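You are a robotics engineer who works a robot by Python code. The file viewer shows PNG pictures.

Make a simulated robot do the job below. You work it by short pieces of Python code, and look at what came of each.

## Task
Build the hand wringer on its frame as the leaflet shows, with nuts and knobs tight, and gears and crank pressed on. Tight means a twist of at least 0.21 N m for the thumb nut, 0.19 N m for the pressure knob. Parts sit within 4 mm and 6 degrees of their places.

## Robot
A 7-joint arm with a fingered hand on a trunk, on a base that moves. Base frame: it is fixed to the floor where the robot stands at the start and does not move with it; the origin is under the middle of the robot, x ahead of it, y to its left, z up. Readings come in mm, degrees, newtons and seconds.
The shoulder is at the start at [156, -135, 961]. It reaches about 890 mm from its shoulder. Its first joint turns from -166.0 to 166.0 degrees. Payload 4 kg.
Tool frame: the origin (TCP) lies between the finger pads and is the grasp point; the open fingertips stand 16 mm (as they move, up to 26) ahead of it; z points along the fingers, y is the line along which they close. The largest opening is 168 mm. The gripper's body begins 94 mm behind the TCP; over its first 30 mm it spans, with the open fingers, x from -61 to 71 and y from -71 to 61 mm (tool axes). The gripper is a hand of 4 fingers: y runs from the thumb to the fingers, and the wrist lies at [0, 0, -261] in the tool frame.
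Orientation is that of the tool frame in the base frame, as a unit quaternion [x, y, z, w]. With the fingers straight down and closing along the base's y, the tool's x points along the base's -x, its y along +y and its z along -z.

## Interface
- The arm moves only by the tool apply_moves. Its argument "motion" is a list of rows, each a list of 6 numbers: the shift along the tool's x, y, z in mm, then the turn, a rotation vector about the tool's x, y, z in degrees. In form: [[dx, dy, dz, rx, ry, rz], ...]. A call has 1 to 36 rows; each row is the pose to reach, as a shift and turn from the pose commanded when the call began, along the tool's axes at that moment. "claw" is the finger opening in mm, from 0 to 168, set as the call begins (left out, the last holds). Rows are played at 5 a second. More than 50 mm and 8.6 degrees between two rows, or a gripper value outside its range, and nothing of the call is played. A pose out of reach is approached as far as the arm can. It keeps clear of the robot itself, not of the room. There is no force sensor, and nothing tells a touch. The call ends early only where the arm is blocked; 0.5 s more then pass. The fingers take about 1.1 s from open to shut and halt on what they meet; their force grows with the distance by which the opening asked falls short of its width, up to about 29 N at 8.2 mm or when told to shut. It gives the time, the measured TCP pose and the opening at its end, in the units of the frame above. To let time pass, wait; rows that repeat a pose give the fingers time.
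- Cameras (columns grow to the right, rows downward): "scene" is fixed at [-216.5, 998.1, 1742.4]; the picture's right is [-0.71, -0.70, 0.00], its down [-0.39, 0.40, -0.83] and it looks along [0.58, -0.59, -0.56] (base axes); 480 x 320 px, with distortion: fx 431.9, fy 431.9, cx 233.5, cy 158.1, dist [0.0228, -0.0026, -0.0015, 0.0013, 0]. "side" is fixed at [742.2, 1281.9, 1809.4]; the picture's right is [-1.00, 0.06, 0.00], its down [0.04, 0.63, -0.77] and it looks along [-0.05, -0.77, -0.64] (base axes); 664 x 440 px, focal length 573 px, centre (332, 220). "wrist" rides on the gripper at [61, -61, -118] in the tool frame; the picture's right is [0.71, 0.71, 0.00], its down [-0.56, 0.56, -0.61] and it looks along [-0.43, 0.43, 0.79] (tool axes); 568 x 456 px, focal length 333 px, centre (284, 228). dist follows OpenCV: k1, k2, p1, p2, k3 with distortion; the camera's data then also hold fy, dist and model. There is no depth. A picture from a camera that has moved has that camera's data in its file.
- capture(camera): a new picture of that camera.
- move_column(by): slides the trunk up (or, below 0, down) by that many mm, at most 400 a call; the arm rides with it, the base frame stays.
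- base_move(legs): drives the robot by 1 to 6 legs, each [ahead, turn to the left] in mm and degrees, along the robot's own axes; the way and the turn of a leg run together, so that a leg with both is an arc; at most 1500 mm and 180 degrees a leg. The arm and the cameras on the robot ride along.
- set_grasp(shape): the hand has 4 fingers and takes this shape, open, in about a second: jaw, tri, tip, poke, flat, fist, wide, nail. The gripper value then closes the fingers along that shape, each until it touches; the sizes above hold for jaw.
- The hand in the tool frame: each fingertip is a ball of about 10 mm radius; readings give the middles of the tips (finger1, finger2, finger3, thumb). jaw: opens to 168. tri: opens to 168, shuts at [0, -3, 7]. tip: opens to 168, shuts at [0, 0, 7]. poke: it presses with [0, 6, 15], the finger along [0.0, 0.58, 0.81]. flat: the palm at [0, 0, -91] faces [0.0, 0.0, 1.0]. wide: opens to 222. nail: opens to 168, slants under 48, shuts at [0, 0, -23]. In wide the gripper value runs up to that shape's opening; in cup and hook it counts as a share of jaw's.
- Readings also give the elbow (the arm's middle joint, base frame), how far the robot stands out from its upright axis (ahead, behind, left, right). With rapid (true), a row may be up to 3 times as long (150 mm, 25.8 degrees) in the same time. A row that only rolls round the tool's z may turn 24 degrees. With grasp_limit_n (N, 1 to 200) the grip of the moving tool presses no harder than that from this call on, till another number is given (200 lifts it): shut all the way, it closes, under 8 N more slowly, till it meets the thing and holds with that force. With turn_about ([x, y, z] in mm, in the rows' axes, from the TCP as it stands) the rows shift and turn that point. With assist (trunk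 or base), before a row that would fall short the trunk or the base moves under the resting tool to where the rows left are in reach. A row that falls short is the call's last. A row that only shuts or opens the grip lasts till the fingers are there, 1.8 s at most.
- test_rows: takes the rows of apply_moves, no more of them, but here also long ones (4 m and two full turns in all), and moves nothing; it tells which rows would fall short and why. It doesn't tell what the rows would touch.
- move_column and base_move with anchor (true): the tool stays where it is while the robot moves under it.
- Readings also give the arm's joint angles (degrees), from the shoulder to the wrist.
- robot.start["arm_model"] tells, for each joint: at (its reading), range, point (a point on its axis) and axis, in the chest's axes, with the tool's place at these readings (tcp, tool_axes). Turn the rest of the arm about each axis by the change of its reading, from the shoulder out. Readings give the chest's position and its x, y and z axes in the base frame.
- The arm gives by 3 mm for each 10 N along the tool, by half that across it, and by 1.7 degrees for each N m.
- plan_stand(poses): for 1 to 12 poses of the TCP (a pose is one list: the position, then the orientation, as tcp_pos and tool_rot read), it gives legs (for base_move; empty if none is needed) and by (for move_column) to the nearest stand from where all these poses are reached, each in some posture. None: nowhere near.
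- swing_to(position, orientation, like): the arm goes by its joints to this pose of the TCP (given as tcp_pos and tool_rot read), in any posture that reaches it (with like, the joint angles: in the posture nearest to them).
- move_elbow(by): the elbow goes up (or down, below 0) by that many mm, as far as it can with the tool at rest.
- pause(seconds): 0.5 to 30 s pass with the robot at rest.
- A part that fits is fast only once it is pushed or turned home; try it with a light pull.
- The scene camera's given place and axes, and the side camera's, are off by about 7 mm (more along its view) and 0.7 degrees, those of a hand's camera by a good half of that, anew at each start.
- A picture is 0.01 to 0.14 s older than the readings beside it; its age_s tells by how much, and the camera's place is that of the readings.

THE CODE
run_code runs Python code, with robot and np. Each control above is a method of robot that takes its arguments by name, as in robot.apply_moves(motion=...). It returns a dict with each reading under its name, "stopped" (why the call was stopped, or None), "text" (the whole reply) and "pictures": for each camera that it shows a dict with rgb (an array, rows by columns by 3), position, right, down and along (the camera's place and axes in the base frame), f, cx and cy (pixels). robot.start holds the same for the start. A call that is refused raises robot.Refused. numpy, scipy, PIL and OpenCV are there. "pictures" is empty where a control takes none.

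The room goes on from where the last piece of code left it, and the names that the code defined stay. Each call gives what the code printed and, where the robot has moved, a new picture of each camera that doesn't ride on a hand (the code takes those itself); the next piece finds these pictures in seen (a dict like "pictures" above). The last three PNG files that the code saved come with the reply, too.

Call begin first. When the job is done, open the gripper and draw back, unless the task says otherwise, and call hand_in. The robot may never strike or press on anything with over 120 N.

Request:
begin()

```text
The code runs in /workdir/runs/start0.
clock: 0.0
tcp_pos: [377.0, -83.1, 1100.6]
tool_rot: [-0.001, 1.0, 0.0, 0.0]
grip_width: 168.0
shape: jaw
fingertips: [[93.1, 0.3, 6.8], [-0.8, 92.4, 6.6], [-92.6, -0.3, 6.4], [0.2, -92.8, 7.3]]
joint angles: [54.5, -67.8, -19.7, 104.5, -0.2, 95.2, -76.5]
elbow: [102.7, -150.1, 1297.0]
trunk travel left (down, up): [-525.0, 65.0]
robot x, y, heading: [-0.9, -1.5, 0.2]
stands out: [483.0, 255.0, 267.0, 267.0]
chest position: [0.0, 0.5, 1041.1]
chest axes: [[1.0, 0.0, 0.0], [0.0, 1.0, 0.0], [0.0, 0.0, 1.0]]
at 0 s; pictures: scene, side
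```

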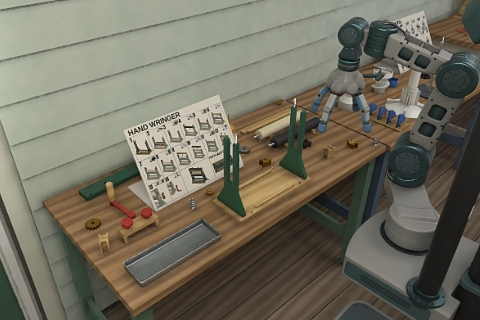

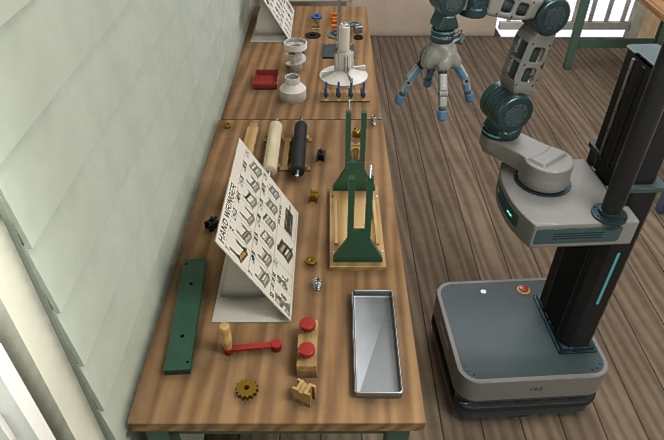

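```python
import numpy as np, cv2, json
from PIL import Image
print({k:(v if k not in('pictures','text') else None) for k,v in robot.start.items()})
for k,p in robot.start['pictures'].items():
    print(k,{a:b for a,b in p.items() if a!='rgb'})
    Image.fromarray(p['rgb']).resize((p['rgb'].shape[1]*3,p['rgb'].shape[0]*3),Image.LANCZOS).save(f'{k}.png')
```

```text
{'stopped': None, 'text': None, 'clock': 0.0, 'tcp_pos': [377.0, -83.1, 1100.6], 'tool_rot': [-0.001, 1.0, 0.0, 0.0], 'grip_width': 168.0, 'shape': 'jaw', 'fingertips': [[93.1, 0.3, 6.8], [-0.8, 92.4, 6.6], [-92.6, -0.3, 6.4], [0.2, -92.8, 7.3]], 'joint angles': [54.5, -67.8, -19.7, 104.5, -0.2, 95.2, -76.5], 'elbow': [102.7, -150.1, 1297.0], 'trunk travel left (down, up)': [-525.0, 65.0], 'robot x, y, heading': [-0.9, -1.5, 0.2], 'stands out': [483.0, 255.0, 267.0, 267.0], 'chest position': [0.0, 0.5, 1041.1], 'chest axes': [[1.0, 0.0, 0.0], [0.0, 1.0, 0.0], [0.0, 0.0, 1.0]], 'pictures': None, 'arm_model': {'at': [54.46, -67.8, -19.68, 104.47, -0.17, 95.21, -76.5], 'range': [[-164.0, 164.0], [-135.0, 135.0], [-84.0, 118.0], [2.0, 147.0], [-84.0, 84.0], [-115.0, 115.0], [-172.0, 172.0]], 'point': [[60.0, 0.0, -159.7], [156.5, -135.1, -79.7], [156.5, -135.1, 0.1], [103.5, -147.6, 259.1], [305.3, -99.8, 314.1], [377.8, -82.4, 320.9], [377.8, -82.4, 250.9]], 'axis': [[0.0, 0.0, -1.0], [0.0, 0.0, -1.0], [-0.2306, 0.973, 0.0], [-0.2306, 0.973, 0.0], [0.0884, 0.0209, -0.9959], [-0.2336, 0.9723, -0.0003], [0.0001, -0.0003, -1.0]], 'slides': [False, False, False, False, False, False, False], 'tcp': [377.8, -82.5, 60.2], 'tool_axes': [[-1.0, 0.0, -0.0001], [0.0, 1.0, -0.0003], [0.0001, -0.0003, -1.0]]}}
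scene {'position': array([-216.5,  998.1, 1742.4]), 'right': array([-0.7139, -0.7002,  0.    ]), 'down': array([-0.3942,  0.4019, -0.8265]), 'along': array([ 0.5787, -0.59  , -0.563 ]), 'f': 431.9, 'cx': 233.5, 'cy': 158.1, 'fy': 431.9, 'dist': array([ 0.0228, -0.0026, -0.0015,  0.0013,  0.    ]), 'model': 'radial', 'age_s': 0.032}
wrist {'position': array([ 315.4, -143.5, 1219. ]), 'right': array([-0.7063,  0.7079, -0.0011]), 'down': array([0.5583, 0.558 , 0.6139]), 'along': array([ 0.4352,  0.433 , -0.7894]), 'f': 333.3, 'cx': 284.0, 'cy': 228.0, 'age_s': 0.02}
side {'position': array([ 742.2, 1281.9, 1809.4]), 'right': array([-0.9983,  0.0585,  0.    ]), 'down': array([ 0.0372,  0.6344, -0.7721]), 'along': array([-0.0452, -0.7708, -0.6355]), 'f': 573.2, 'cx': 332.0, 'cy': 220.0, 'age_s': 0.019}
at 0 s; pictures: scene.png, wrist.png, side.png
```

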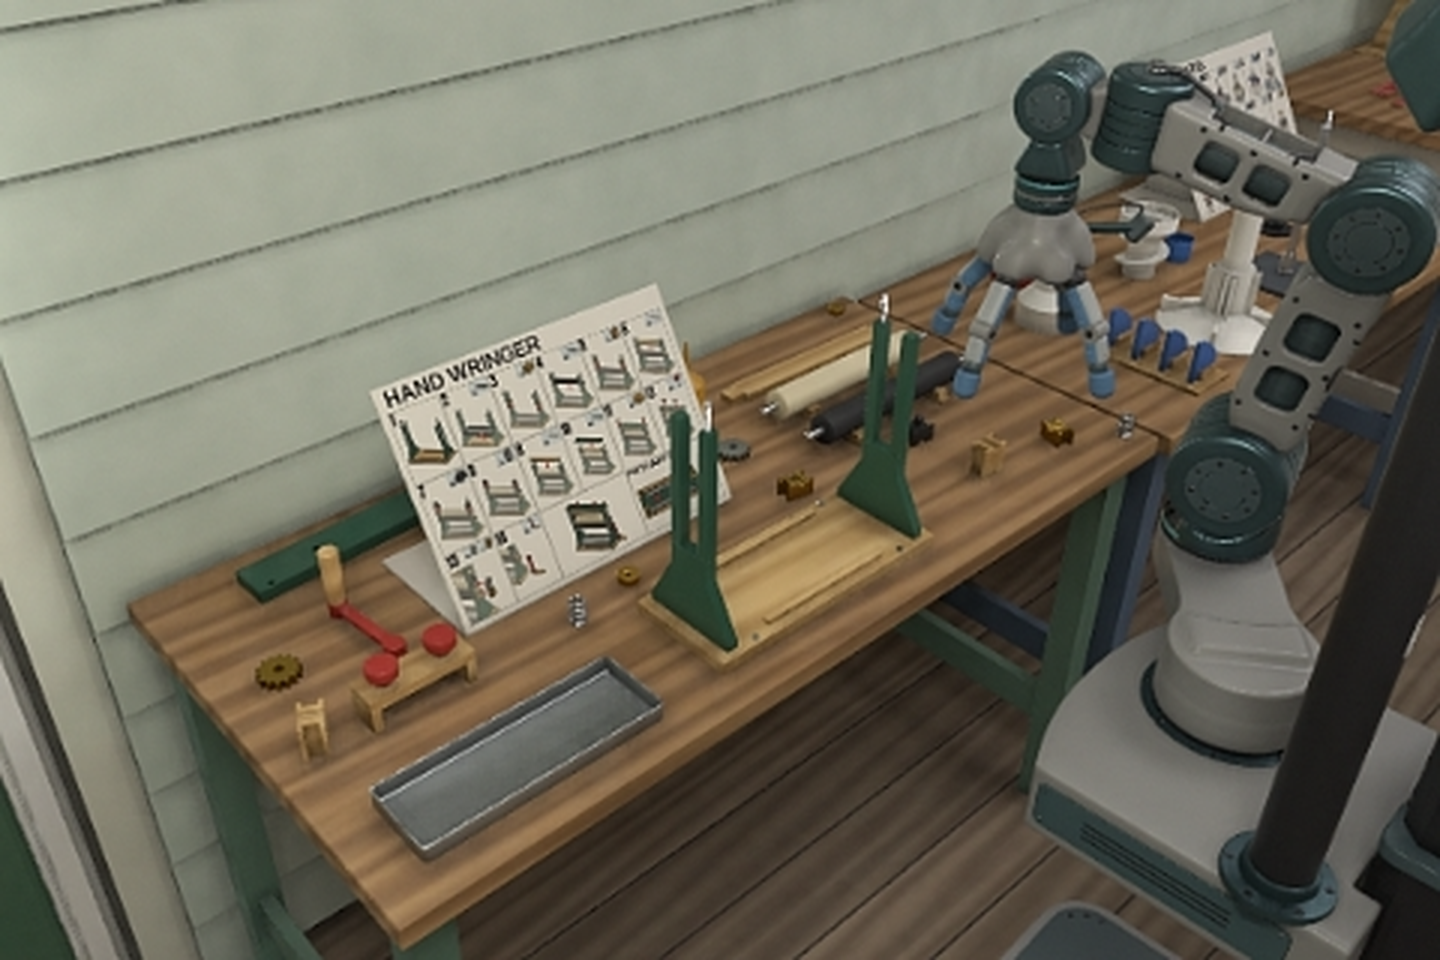

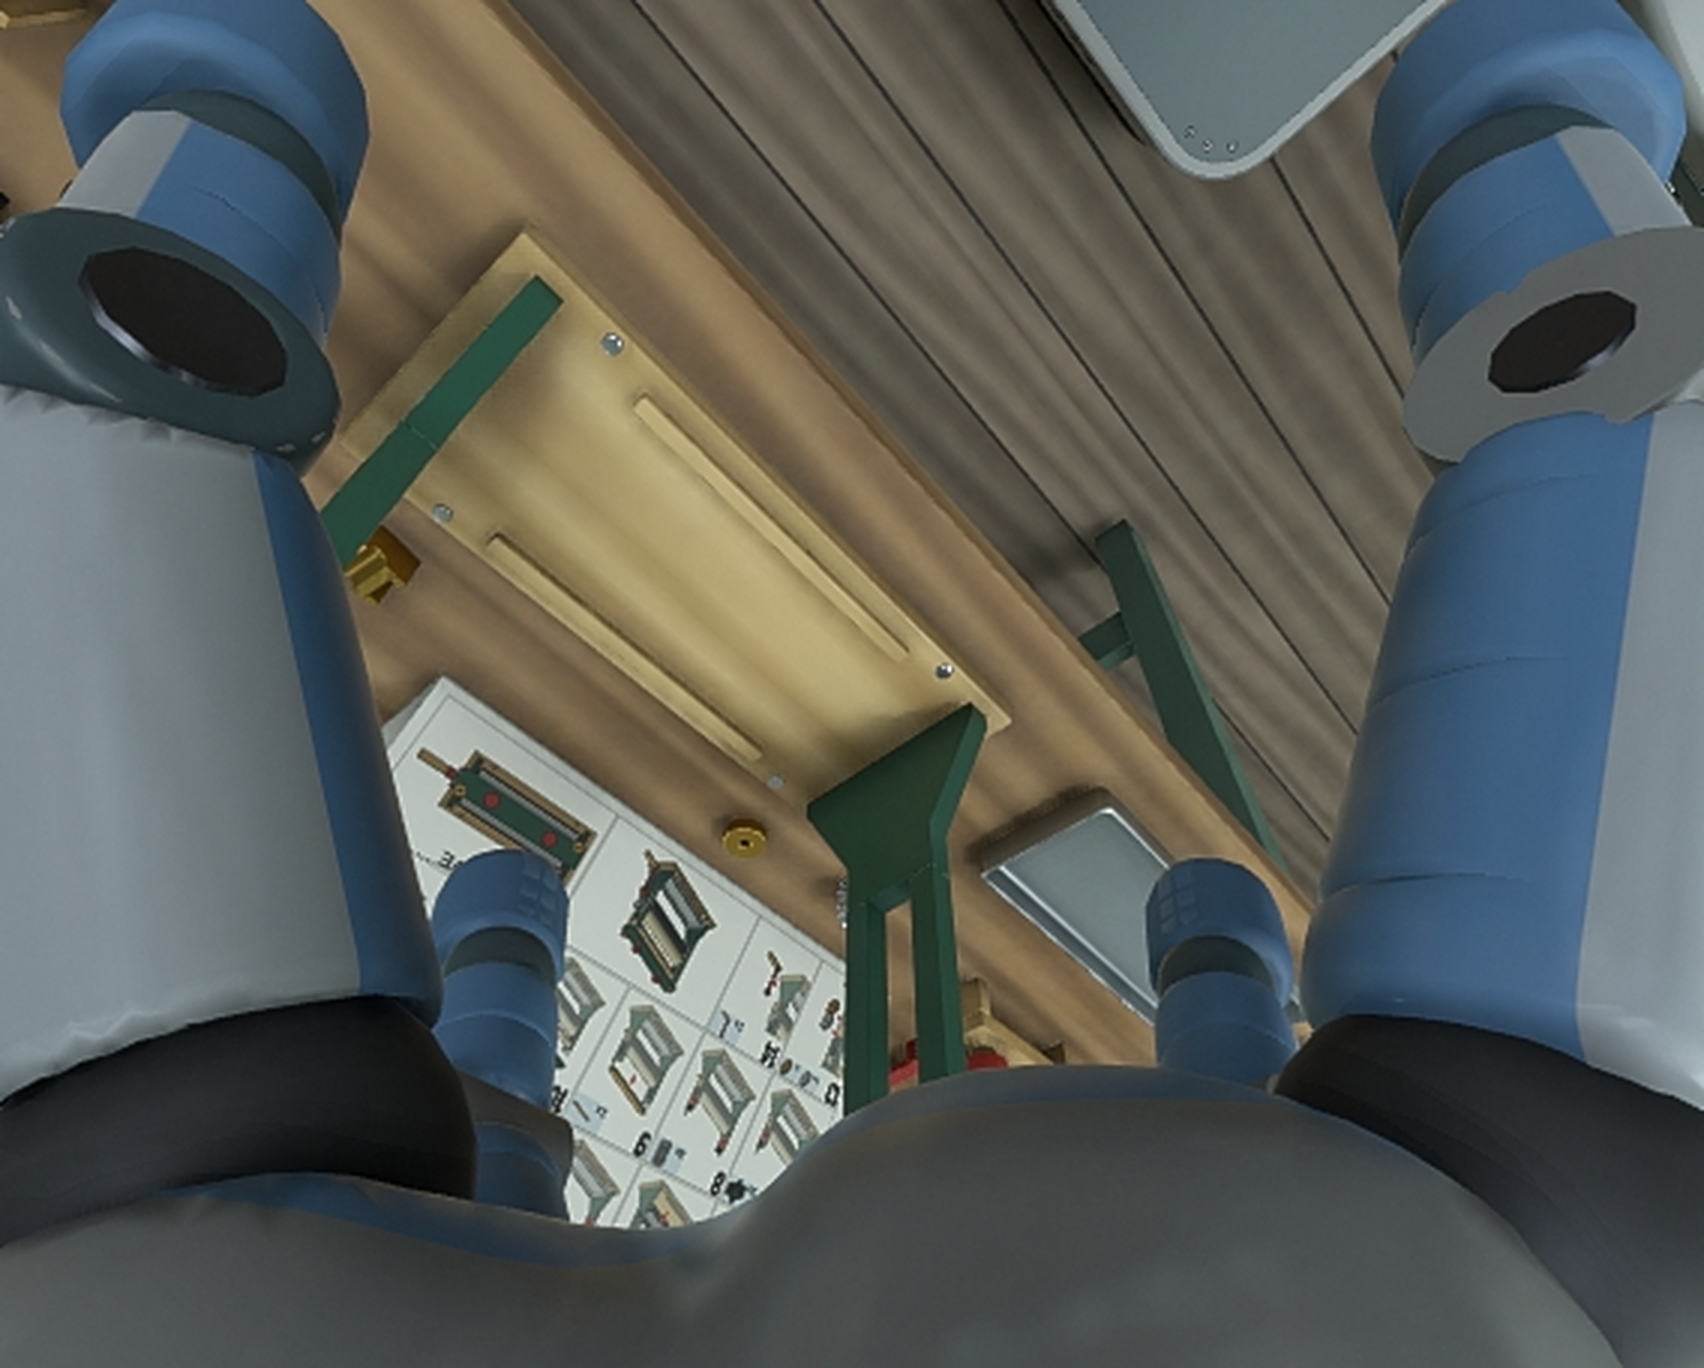

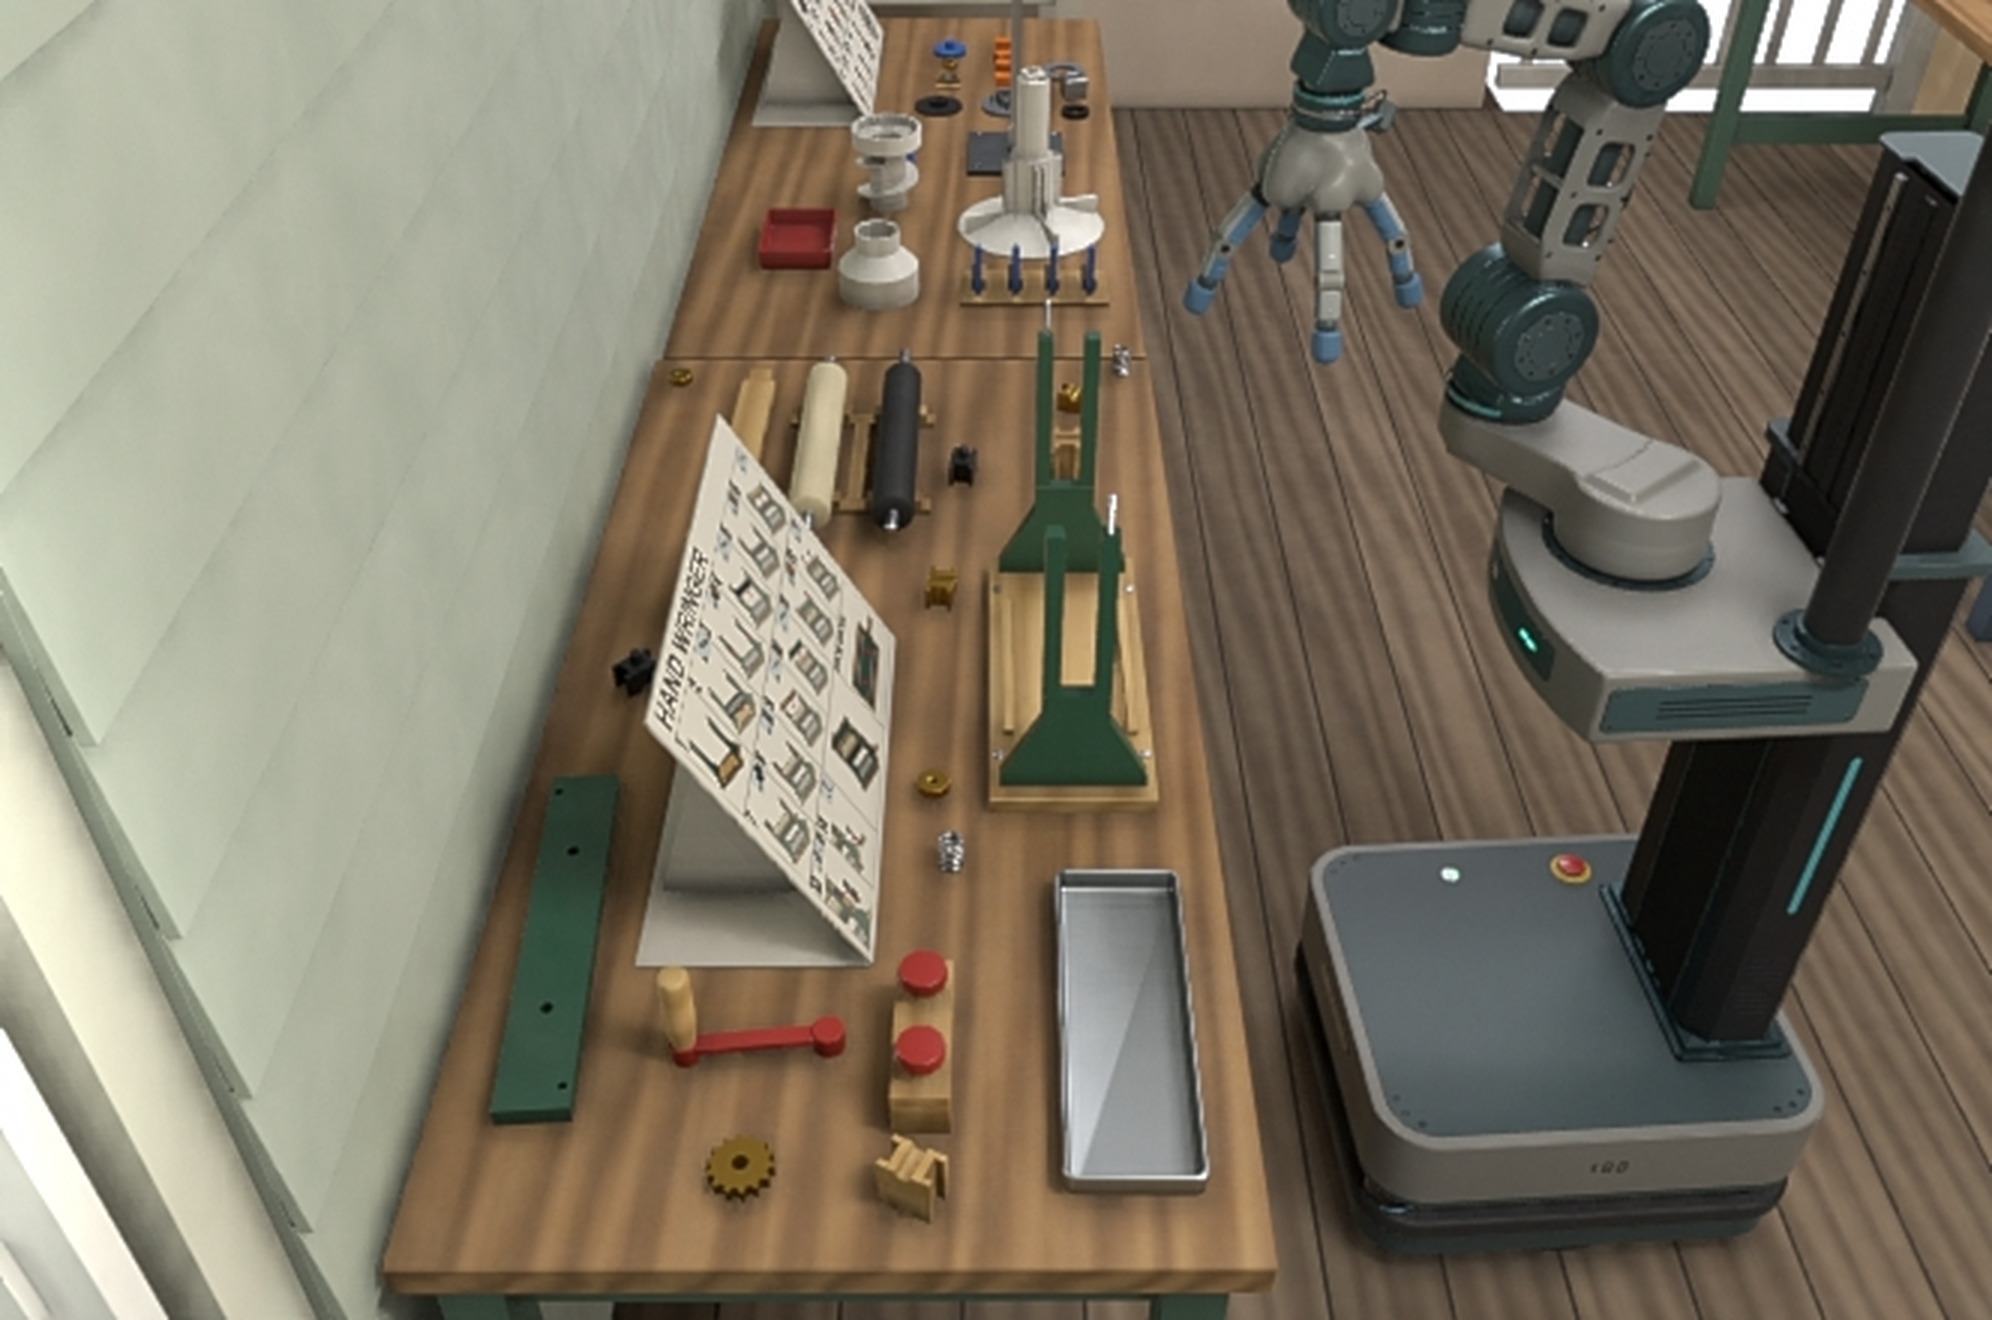

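```python
src = r'''
import numpy as np, cv2, json, time, pickle
from PIL import Image, ImageDraw
from scipy.spatial.transform import Rotation as Rot, Slerp
np.set_printoptions(precision=2,suppress=True,linewidth=160)
def ray(p,u,v):
    x=(u-p['cx'])/p['f']; y=(v-p['cy'])/p.get('fy',p['f'])
    if 'dist' in p and p['dist'] is not None:
        K=np.array([[p['f'],0,p['cx']],[0,p.get('fy',p['f']),p['cy']],[0,0,1.]])
        x,y=cv2.undistortPoints(np.array([[[u,v]]],float),K,np.array(p['dist'],float))[0,0]
    d=x*np.array(p['right'])+y*np.array(p['down'])+np.array(p['along'])
    return np.array(p['position'],float),d/np.linalg.norm(d)
def proj(p,X):
    X=np.array(X,float); d=X-p['position']
    x=d@p['right'];y=d@p['down'];z=d@p['along']
    x=x/z;y=y/z
    if 'dist' in p and p['dist'] is not None:
        k1,k2,p1,p2,k3=p['dist'];r2=x*x+y*y;f=1+k1*r2+k2*r2*r2+k3*r2**3
        x,y=x*f+2*p1*x*y+p2*(r2+2*x*x),y*f+p1*(r2+2*y*y)+2*p2*x*y
    return np.stack([p['cx']+p['f']*x,p['cy']+p.get('fy',p['f'])*y],-1)
def onz(p,u,v,z):
    o,d=ray(p,u,v); return o+d*(z-o[2])/d[2]
def onplane(p,u,v,P,n):
    o,d=ray(p,u,v); n=np.array(n,float); return o+d*((np.array(P)-o)@n)/(d@n)
def tri(obs):
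    A=np.zeros((3,3));b=np.zeros(3)
    rs=[ray(p,u,v) for p,u,v in obs]
    for o,d in rs:
        M=np.eye(3)-np.outer(d,d);A+=M;b+=M@o
    X=np.linalg.solve(A,b)
    return X,[round(float(np.linalg.norm(np.cross(X-o,d))),2) for o,d in rs]
'''
open('h1.py','w').write(src); exec(src)
S=robot.start['pictures']; sc=S['scene']; sd=S['side']; wr=S['wrist']
def t3(a,b): return tri([(sc,a[0]/3-.33,a[1]/3-.33),(sd,b[0]/3-.33,b[1]/3-.33)])
for n,a,b in [('table near corner',(403,935),(1273,1268)),('table far corner',(129,603),(385,1270)),('gear',(278,668),(740,1162)),('knob1',(381,667),(920,1047)),('knob2',(438,636),(922,971)),
 ('stud near',(709,402),(1113,496)),('stud far',(885,295),(1048,301)),('leaf TL',(372,390),(646,722)),('leaf TR',(656,285),(720,416)),('leaf BL',(469,632),(872,962)),('leaf BR',(731,497),(895,636)),('nut',(628,573),(933,781)),('nut2',(836,305),(680,375)),('spring2',(1126,425),(1121,360))]:
    print(n,*t3(a,b))
```

```text
table near corner [509.99 646.46 718.95] [8.87, 8.87]
table far corner [1122.67  616.32  735.18] [3.86, 3.86]
gear [882.47 553.86 746.03] [5.81, 5.81]
knob1 [750.87 498.16 795.7 ] [5.72, 5.72]
knob2 [747.79 426.52 795.88] [5.24, 5.24]
stud near [ 585.47  168.23 1051.01] [2.51, 2.51]
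stud far [ 609.91 -158.65 1049.41] [2.75, 2.75]
leaf TL [937.49 353.27 997.12] [1.94, 1.94]
leaf TR [913.31 -69.31 990.58] [2.78, 2.78]
leaf BL [788.54 361.57 734.93] [4.2, 4.2]
leaf BR [764.48 -62.38 730.22] [6.37, 6.37]
nut [732.97 157.97 739.47] [4.89, 4.89]
nut2 [1022.99 -596.32  732.52] [2.82, 2.82]
spring2 [ 475.64 -602.89  728.89] [5.19, 5.19]
at 0 s; pictures: none, as the robot has not moved
```

```python
src = r'''
ST={}
LOG=[]
def upd(r):
    for k,v in r.items():
        if k not in('pictures',): ST[k]=v
    return r
def meas():
    return np.array(ST['tcp_pos'],float), Rot.from_quat(ST['tool_rot'])
def cap(cam='wrist'):
    r=robot.capture(camera=cam); upd(r)
    p=r['pictures'][cam]; p=dict(p); p['tcp']=np.array(ST['tcp_pos'],float); p['q']=np.array(ST['tool_rot'],float)
    return p
def save(p,name,s=2,box=None,rot=0):
    im=Image.fromarray(p['rgb'] if isinstance(p,dict) else p)
    if box: im=im.crop(box)
    im=im.resize((int(im.width*s),int(im.height*s)),Image.LANCZOS)
    if rot: im=im.rotate(rot,expand=True,resample=Image.BICUBIC)
    im.save(name+'.png'); return im
'''
open('h2.py','w').write(src); exec(src)
ims=[]
for sh in ['wide','flat','fist','tip','nail','tri','poke','jaw']:
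    r=upd(robot.set_grasp(shape=sh)); print(sh,r['grip_width'],r['fingertips'],r['tcp_pos'],r['tool_rot'])
    p=cap(); ims.append(p['rgb'])
print(r['text'])
print(robot.capture(camera='wrist')['text'])
Image.fromarray(np.vstack([np.hstack(ims[:4]),np.hstack(ims[4:])])).save('shapes.png')
```

```text
wide 221.8 [[121.1, 0.2, -11.2], [0.1, 120.6, -10.3], [-121.1, 0.1, -10.8], [0.2, -121.1, -11.3]] [377.0, -83.1, 1100.7] [-0.001, 1.0, 0.0, 0.0]
flat 0.0 [[28.1, 0.7, 18.5], [-0.3, 34.1, 18.1], [-28.5, 0.5, 17.9], [-0.3, 20.3, -2.5]] [377.0, -83.0, 1100.7] [-0.001, 1.0, 0.0, 0.0]
fist 0.0 [[6.4, -0.1, 8.6], [-0.7, 16.3, 13.3], [-6.0, -0.3, 8.7], [0.3, 10.9, -4.2]] [377.0, -83.1, 1100.6] [-0.001, 1.0, 0.0, 0.0]
tip 167.6 [[98.6, 0.8, 4.9], [0.0, 75.8, 12.9], [-95.8, 0.3, 6.0], [0.0, -85.6, 10.0]] [377.0, -83.1, 1100.6] [-0.001, 1.0, 0.0, 0.0]
nail 168.1 [[123.2, -0.4, -11.9], [0.7, 92.9, 6.9], [-123.7, -0.4, -12.9], [0.0, -92.3, 6.6]] [377.0, -83.1, 1100.6] [-0.001, 1.0, 0.0, 0.0]
tri 168.2 [[93.7, 0.2, 7.2], [0.7, 92.9, 6.9], [-94.0, 0.4, 7.7], [0.0, -92.3, 6.6]] [377.0, -83.1, 1100.6] [-0.001, 1.0, 0.0, 0.0]
poke 0.0 [[19.8, 0.7, -22.9], [0.3, 20.0, -22.2], [-20.2, 0.8, -22.8], [-0.1, 2.4, 5.4]] [377.0, -83.1, 1100.7] [-0.001, 1.0, 0.0, 0.0]
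jaw 167.2 [[90.9, 0.0, 7.7], [0.2, 90.1, 8.0], [-89.8, -0.1, 7.6], [-0.1, -92.2, 8.5]] [377.0, -83.1, 1100.6] [-0.001, 1.0, 0.0, 0.0]
clock: 7.9
tcp_pos: [377.0, -83.1, 1100.6]
tool_rot: [-0.001, 1.0, 0.0, 0.0]
grip_width: 167.2
shape: jaw
fingertips: [[90.9, 0.0, 7.7], [0.2, 90.1, 8.0], [-89.8, -0.1, 7.6], [-0.1, -92.2, 8.5]]
joint angles: [54.5, -67.8, -19.7, 104.5, -0.2, 95.2, -76.5]
elbow: [102.7, -150.1, 1297.0]
trunk travel left (down, up): [-525.0, 65.0]
robot x, y, heading: [-0.9, -1.5, 0.2]
stands out: [480.0, 255.0, 267.0, 267.0]
chest position: [0.0, 0.5, 1041.1]
chest axes: [[1.0, 0.0, 0.0], [0.0, 1.0, 0.0], [0.0, 0.0, 1.0]]
taken
at 8 s; pictures: scene, side
```

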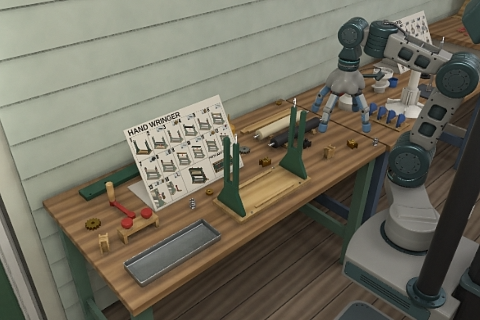

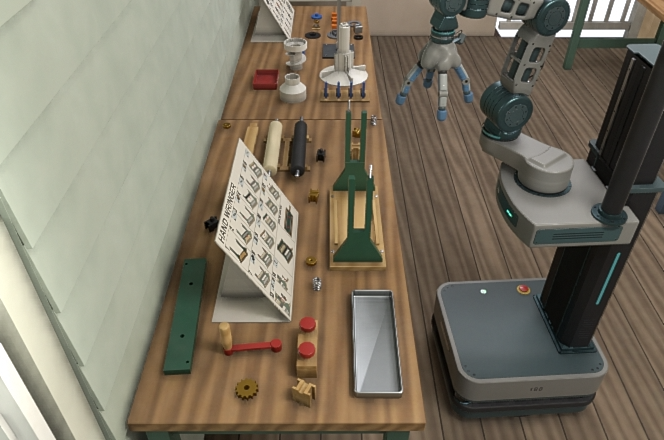

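View /workdir/runs/start0/shapes.png

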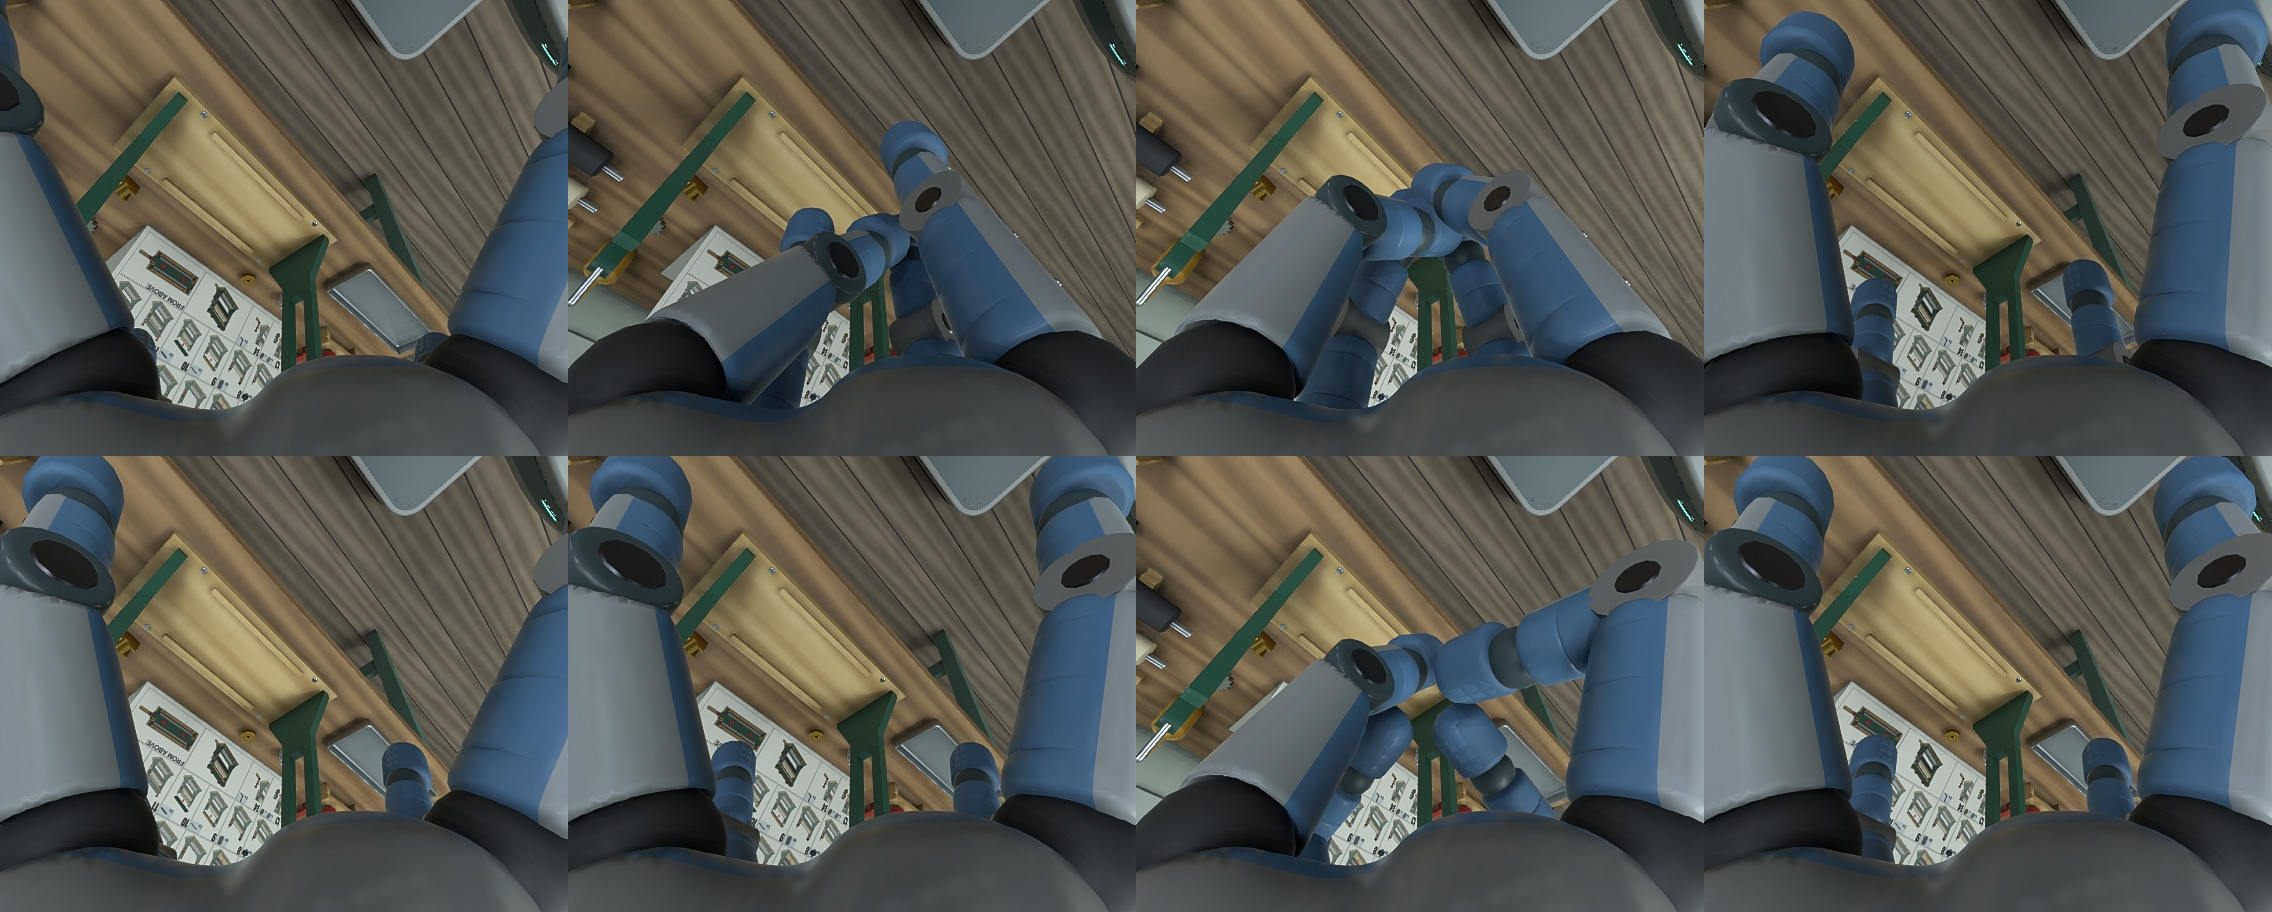

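```python
src = r'''
AM=robot.start['arm_model']
def fk(q,chestp=None,chestax=None):
    chestp=np.array(ST['chest position'] if chestp is None else chestp,float); C=np.array(ST['chest axes'] if chestax is None else chestax,float).T
    R=np.eye(3);t=np.zeros(3);pts=[]
    for i in range(7):
        p=np.array(AM['point'][i]);a=np.array(AM['axis'][i]);a=a/np.linalg.norm(a)
        pts.append(R@p+t)
        Ri=Rot.from_rotvec(a*np.radians(q[i]-AM['at'][i])).as_matrix()
        t=R@(p-Ri@p)+t; R=R@Ri
    tcp=R@np.array(AM['tcp'])+t; TR=R@np.array(AM['tool_axes']).T
    return np.array([C@p+chestp for p in pts]),C@tcp+chestp,C@TR
CMD={}
def sync():
    CMD['p'],CMD['R']=meas()
def Rdown(yaw=0):
    return Rot.from_euler('z',yaw,degrees=True)*Rot.from_quat([0,1,0,0])
def Rzy(z,y):
    z=np.array(z,float);z/=np.linalg.norm(z);y=np.array(y,float);y=y-z*(y@z);y/=np.linalg.norm(y)
    return Rot.from_matrix(np.stack([np.cross(y,z),y,z],1))
def mkrows(way,step=40,astep=7.5,p0=None,R0=None):
    p0=CMD['p'] if p0 is None else p0; R0=CMD['R'] if R0 is None else R0
    poses=[];pc,Rc=p0,R0
    for p,R in way:
        p=np.array(p,float)
        rv=(Rc.inv()*R).as_rotvec();ang=np.degrees(np.linalg.norm(rv))
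        n=max(1,int(np.ceil(max(np.linalg.norm(p-pc)/step,ang/astep)-1e-9)))
        for i in range(1,n+1):
            poses.append((pc+(p-pc)*i/n,Rc*Rot.from_rotvec(rv*i/n)))
        pc,Rc=p,R
    return poses
def rel(poses,p0=None,R0=None):
    p0=CMD['p'] if p0 is None else p0; R0=CMD['R'] if R0 is None else R0
    return [[float(x) for x in list(R0.inv().apply(p-p0))+list((R0.inv()*R).as_rotvec(degrees=True))] for p,R in poses]
def show(tag=''):
    p,R=meas()
    e=p-CMD['p'];er=(R*CMD['R'].inv()).as_rotvec(degrees=True)
    print(tag,'t',ST['clock'],'tcp',p,'err',e,er,'w',ST['grip_width'],'q',ST['joint angles'],'chz',ST['chest position'][2],'STOP '+str(ST['stopped']) if ST.get('stopped') else '')
class Halt(Exception): pass
def play(poses,claw=None,quiet=False,ok=False,**kw):
    i=0
    while i<len(poses):
        ch=poses[i:i+36]
        # keep relative turn below 170 deg
        for k,(p,R) in enumerate(ch):
            if (CMD['R'].inv()*R).magnitude()>np.radians(170): ch=ch[:k];break
        a=dict(kw)
        if claw is not None: a['claw']=float(claw)
        r=upd(robot.apply_moves(motion=rel(ch),**a))
        CMD['p'],CMD['R']=ch[-1]
        if r['stopped']:
            show('!!'); print(r['text'][-500:]); sync()
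            if not ok: raise Halt(r['stopped'])
            return r
        i+=len(ch)
    if not quiet: show()
    return r
def go(p=None,R=None,claw=None,step=40,astep=7.5,hold=0,**kw):
    p=CMD['p'] if p is None else np.array(p,float); R=CMD['R'] if R is None else R
    return play(mkrows([(p,R)],step,astep)+[(p,R)]*hold,claw,**kw)
def path(way,claw=None,step=40,astep=7.5,**kw):
    return play(mkrows(way,step,astep),claw,**kw)
def dgo(d,**kw): return go(CMD['p']+np.array(d,float),**kw)
def grip(w,n=1,**kw): return play([(CMD['p'],CMD['R'])]*n,claw=w,**kw)
def test(way):
    r=robot.test_rows(motion=rel(mkrows(way,150,40)[-36:])); return r['text']
def shape(s):
    r=upd(robot.set_grasp(shape=s)); return r
CAMP=np.array([61,-61,-118.])
def lookpose(target,dist,viewdir,ydir,pix=(284,200)):
    # tool pose such that target appears at pix, camera at dist along -viewdir; ydir: approximate world direction of picture-down
    d_c=np.array([(pix[0]-284)/333.3,(pix[1]-228)/333.3,1]);d_c/=np.linalg.norm(d_c)
    dt=CR@d_c
    v=np.array(viewdir,float);v/=np.linalg.norm(v)
    R=Rzy(v,ydir)*Rzy(dt,CR[:,1]).inv()
    c=np.array(target,float)-v*dist
    return c-R.apply(CAMP),R
'''
open('h3.py','w').write(src); exec(src)
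R0=Rot.from_quat(robot.start['tool_rot'])
CR=R0.inv().as_matrix()@np.stack([wr['right'],wr['down'],wr['along']],1)
print(CR, R0.inv().apply(wr['position']-np.array(robot.start['tcp_pos'])))
sync()
print(fk(ST['joint angles']))
print(robot.plan_stand(poses=[[1050,450,750,0,1,0,0]])['text'])
print(robot.plan_stand(poses=[[600,170,1060,0,1,0,0],[600,-170,1060,0,1,0,0],[600,0,770,0,1,0,0]])['text'])
n=np.array([-0.868,0.05,0.495])
for yd in [(0,0,1),(0,0,-1),(0,1,0),(0,-1,0)]:
    p,R=lookpose([850,147,863],330,-n,yd,(284,170)); print(yd,p,R.as_matrix()[:,2],p-261*R.as_matrix()[:,2])
    print(test([(p,R)]))
```

```text
[[ 0.7  -0.56 -0.44]
 [ 0.71  0.56  0.43]
 [ 0.   -0.61  0.79]] [  61.72  -60.28 -118.4 ]
(array([[  60.  ,    0.5 ,  881.4 ],
       [ 156.41, -134.67,  961.4 ],
       [ 156.41, -134.67, 1041.2 ],
       [ 103.31, -147.15, 1300.18],
       [ 305.15,  -99.49, 1355.14],
       [ 377.66,  -82.1 , 1361.93],
       [ 377.66,  -82.11, 1291.93]]), array([ 377.66,  -82.21, 1101.23]), array([[-1.,  0.,  0.],
       [ 0.,  1., -0.],
       [-0., -0., -1.]]))
legs: [[0.0, 31.0], [437.3, 0.0], [0.0, 29.0]]
by: 0.0
legs: [[0.0, 45.0], [212.1, 0.0], [0.0, -45.0]]
by: 0.0
(0, 0, 1) [699.51 156.07 972.74] [ 0.53 -0.03 -0.84] [ 560.08  163.81 1193.24]
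every row is in reach
fingertips at the last pose, as now bent (base frame): [[654.0, 223.0, 932.0], [763.0, 217.0, 1001.0], [756.0, 88.0, 1001.0], [646.0, 94.0, 933.0]]
(0, 0, -1) [678.94 156.45 936.64] [ 1.   -0.06 -0.03] [418.5  171.74 944.17]
would fall short: row 2, 3, 4 (row 2: joint 5, 6 at its end (1 is at the shoulder); short by 105.0 mm and 37.0 degrees; another posture of the arm reaches the last pose; with assist the robot looks for a place from which the rows are in reach)
fingertips at the last pose, as now bent (base frame): [[686.0, 92.0, 1001.0], [682.0, 92.0, 873.0], [690.0, 220.0, 872.0], [693.0, 221.0, 1002.0]]
(0, 1, 0) [689.93 177.   953.83] [ 0.75 -0.51 -0.43] [ 495.46  310.9  1065.06]
would fall short: row 2, 3 (row 2: joint 5, 6 at its end (1 is at the shoulder); short by 109.0 mm and 18.0 degrees; another posture of the arm reaches the last pose; with assist the robot looks for a place from which the rows are in reach)
fingertips at the last pose, as now bent (base frame): [[636.0, 118.0, 912.0], [694.0, 228.0, 879.0], [758.0, 228.0, 990.0], [700.0, 118.0, 1024.0]]
(0, -1, 0) [688.52 135.52 955.55] [ 0.79  0.42 -0.45] [ 483.13   24.65 1072.35]
would fall short: row 2, 3, 4 (row 2: joint 4, 5, 6 at its end (1 is at the shoulder); short by 23.0 mm and 8.0 degrees; another posture of the arm reaches the last pose; with assist the robot looks for a place from which the rows are in reach)
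fingertips at the last pose, as now bent (base frame): [[704.0, 197.0, 1022.0], [752.0, 81.0, 995.0], [688.0, 80.0, 883.0], [639.0, 197.0, 910.0]]
at 8 s; pictures: scene, side
```

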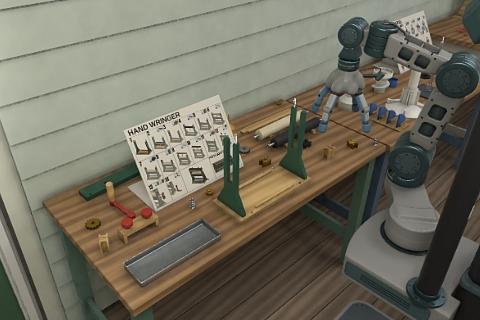

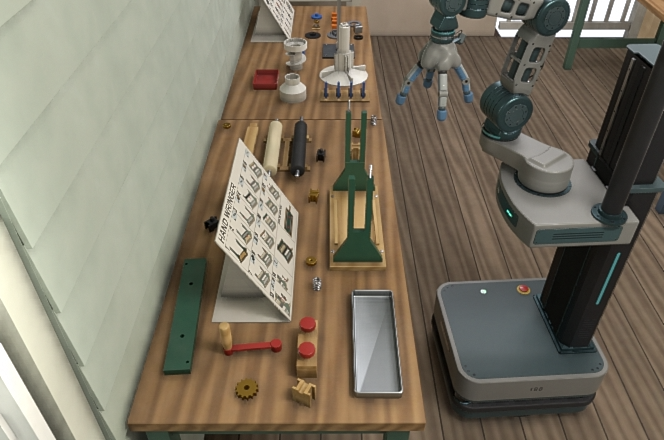

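```python
shape('wide')
r=upd(robot.move_column(by=60)); sync(); show()
r=upd(robot.base_move(legs=[[150,0]])); sync(); show(); print(ST['robot x, y, heading'])
R=Rot.from_euler('y',-12,degrees=True)*Rdown(-45)
print(R.apply(CAMP),R.apply(CR[:,2]))
print(test([([680,147,1150],R)]))
go([680,147,1150],R)
p=cap(); L0=p; save(p,'a',3,rot=180)
```

```text
t 10.2 tcp [ 378.5  -82.  1159.5] err [0. 0. 0.] [0. 0. 0.] w 221.5 q [54.4, -67.7, -19.7, 104.6, -0.2, 95.2, -76.5] chz 1102.1 
 t 11.9 tcp [ 525.2  -82.9 1161.4] err [0. 0. 0.] [0. 0. 0.] w 221.5 q [54.4, -67.7, -19.7, 104.4, -0.1, 95.3, -76.6] chz 1099.9 
[146.2, -1.9, 0.0]
[-108.92    0.     97.49] [ 0.76 -0.   -0.64]
every row is in reach
fingertips at the last pose, as now bent (base frame): [[594.0, 233.0, 1143.0], [763.0, 233.0, 1178.0], [763.0, 60.0, 1178.0], [595.0, 61.0, 1143.0]]
 t 14.0 tcp [ 680.   146.6 1151.5] err [ 0.  -0.4  1.5] [ 0.02  0.32 -0.14] w 221.5 q [-31.9, 15.2, -7.2, 96.3, 17.8, 79.2, -46.1] chz 1100.2
at 14 s; pictures: scene, side, a.png
```

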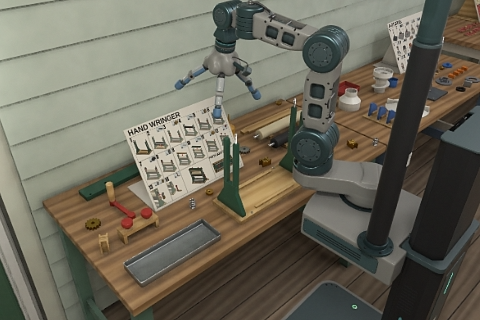

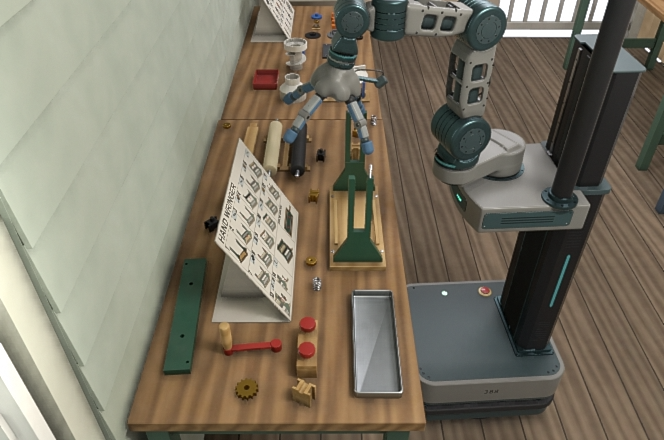

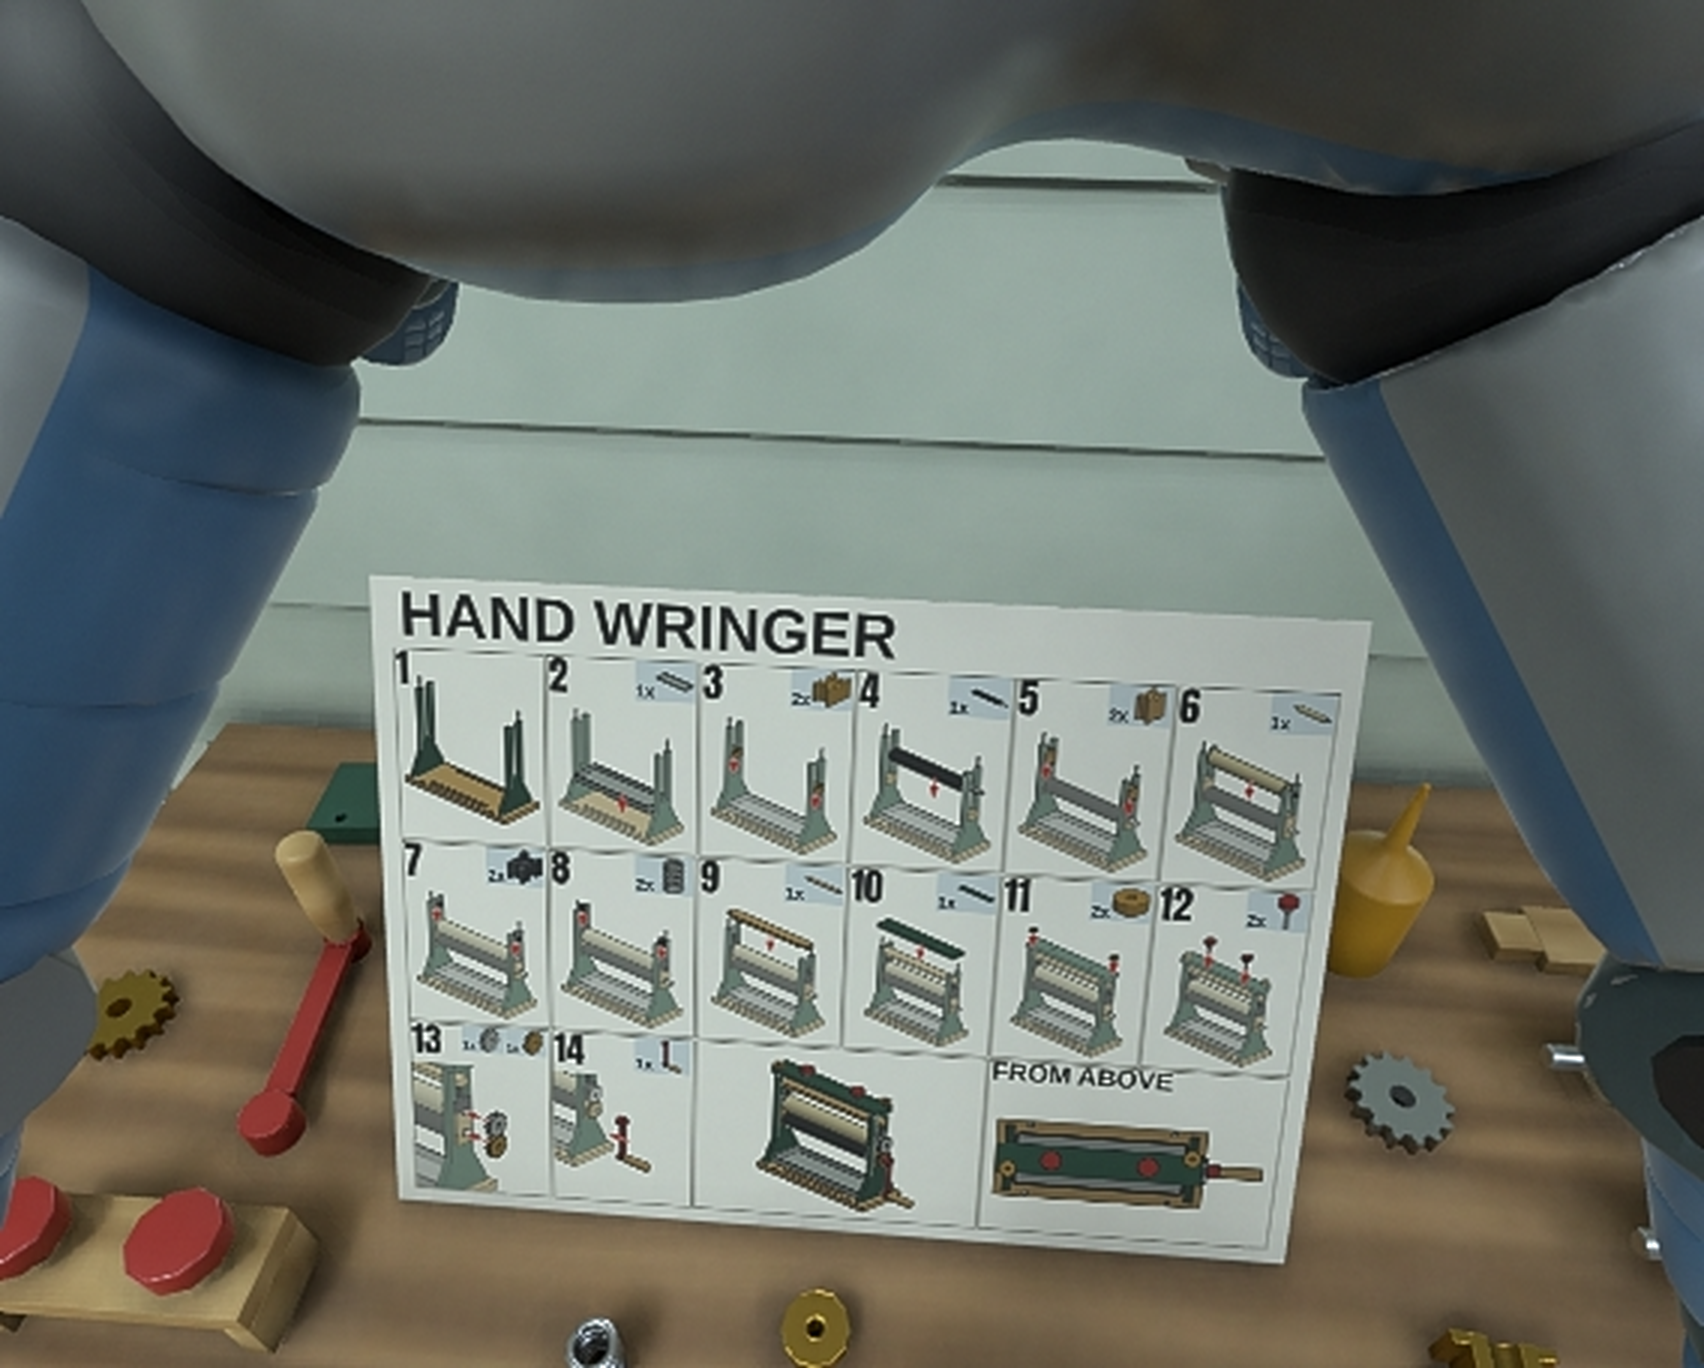

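```python
def w180(x,y,s=3): return (568-x/s-0.5,456-y/s-0.5)
cs={}
for n,a,b,c in [('TL',(372,390),(646,722),(370,575)),('TR',(656,285),(720,416),(1371,622)),('BL',(469,632),(872,962),(399,1198)),('BR',(731,497),(895,636),(1284,1262))]:
    X,e=tri([(sc,a[0]/3-.33,a[1]/3-.33),(sd,b[0]/3-.33,b[1]/3-.33),(L0,*w180(*c))]);cs[n]=X;print(n,X,e)
ex=(cs['TR']-cs['TL']+cs['BR']-cs['BL'])/2;ey=(cs['BL']-cs['TL']+cs['BR']-cs['TR'])/2
LC=sum(cs.values())/4;ln=np.cross(ey,ex);ln/=np.linalg.norm(ln);print(LC,ln,np.linalg.norm(ex),np.linalg.norm(ey))
def handpts(sh='fist'):
    P=[]
    for a in np.radians(np.arange(0,360,30)):
        c,s=np.cos(a),np.sin(a)
        for r,z in [(25,19),(45,-10),(60,-40),(65,-80),(70,-110),(60,-145),(42,-170),(42,-220),(55,-261)]: P.append([r*c,r*s,z])
    P+= [[61+dx,-61+dy,-118+dz] for dx in(-18,18) for dy in (-18,18) for dz in (-25,10)]
    return np.array(P)
def segd(P,a,b):
    a=np.array(a,float);b=np.array(b,float);t=np.clip((P-a)@(b-a)/((b-a)@(b-a)),0,1);return np.linalg.norm(P-a-t[:,None]*(b-a),axis=1).min()
views=[]
for fy,el in [(-0.2,48),(0.02,48),(0.3,55)]:
  for fx in (-0.3,0,0.3):
    T=LC+ex*fx+ey*fy
    v=np.array([np.cos(np.radians(el)),-0.06,-np.sin(np.radians(el))])
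    p,R=lookpose(T,215,v,(0,0,1),(284,85))
    P=R.apply(handpts())+p
    views.append((p,R))
    print(fx,fy,p,R.as_matrix()[:,2],'leaf',((P-LC)@ln).min().round(),'post',segd(P,(585,168,730),(585,168,1055)).round(),segd(P,(630,168,730),(630,168,1020)).round(),test([(p,R)])[:60])
```

```text
TL [935.76 356.09 999.92] [2.81, 2.15, 1.32]
TR [914.99 -74.66 988.55] [4.65, 1.91, 2.89]
BL [784.03 366.57 740.08] [3.31, 6.79, 3.96]
BR [760.18 -59.79 731.24] [5.33, 8.79, 6.45]
[848.74 147.05 864.95] [-0.86  0.03  0.51] 429.2581742185054 300.8551774677602
-0.3 -0.2 [ 872.96  274.66 1014.26] [ 0.46 -0.04 -0.89] leaf 31.0 post 176.0 156.0 every row is in reach
fingertips at the last pose, as now be
0 -0.2 [ 866.27  146.09 1011.23] [ 0.46 -0.04 -0.89] leaf 31.0 post 121.0 95.0 every row is in reach
fingertips at the last pose, as now be
0.3 -0.2 [ 859.57   17.53 1008.2 ] [ 0.46 -0.04 -0.89] leaf 31.0 post 177.0 162.0 every row is in reach
fingertips at the last pose, as now be
-0.3 0.02 [839.24 277.45 957.38] [ 0.46 -0.04 -0.89] leaf 31.0 post 146.0 119.0 every row is in reach
fingertips at the last pose, as now be
0 0.02 [832.55 148.88 954.35] [ 0.46 -0.04 -0.89] leaf 31.0 post 83.0 40.0 every row is in reach
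fingertips at the last pose, as now be
0.3 0.02 [825.86  20.32 951.31] [ 0.46 -0.04 -0.89] leaf 31.0 post 149.0 125.0 every row is in reach
fingertips at the last pose, as now be
-0.3 0.3 [807.86 279.99 885.88] [ 0.35 -0.04 -0.94] leaf 20.0 post 134.0 110.0 every row is in reach
fingertips at the last pose, as now be
0 0.3 [801.16 151.42 882.85] [ 0.35 -0.04 -0.94] leaf 20.0 post 62.0 17.0 every row is in reach
fingertips at the last pose, as now be
0.3 0.3 [794.47  22.86 879.82] [ 0.35 -0.04 -0.94] leaf 20.0 post 134.0 113.0 every row is in reach
fingertips at the last pose, as now be
at 14 s; pictures: scene, side
```

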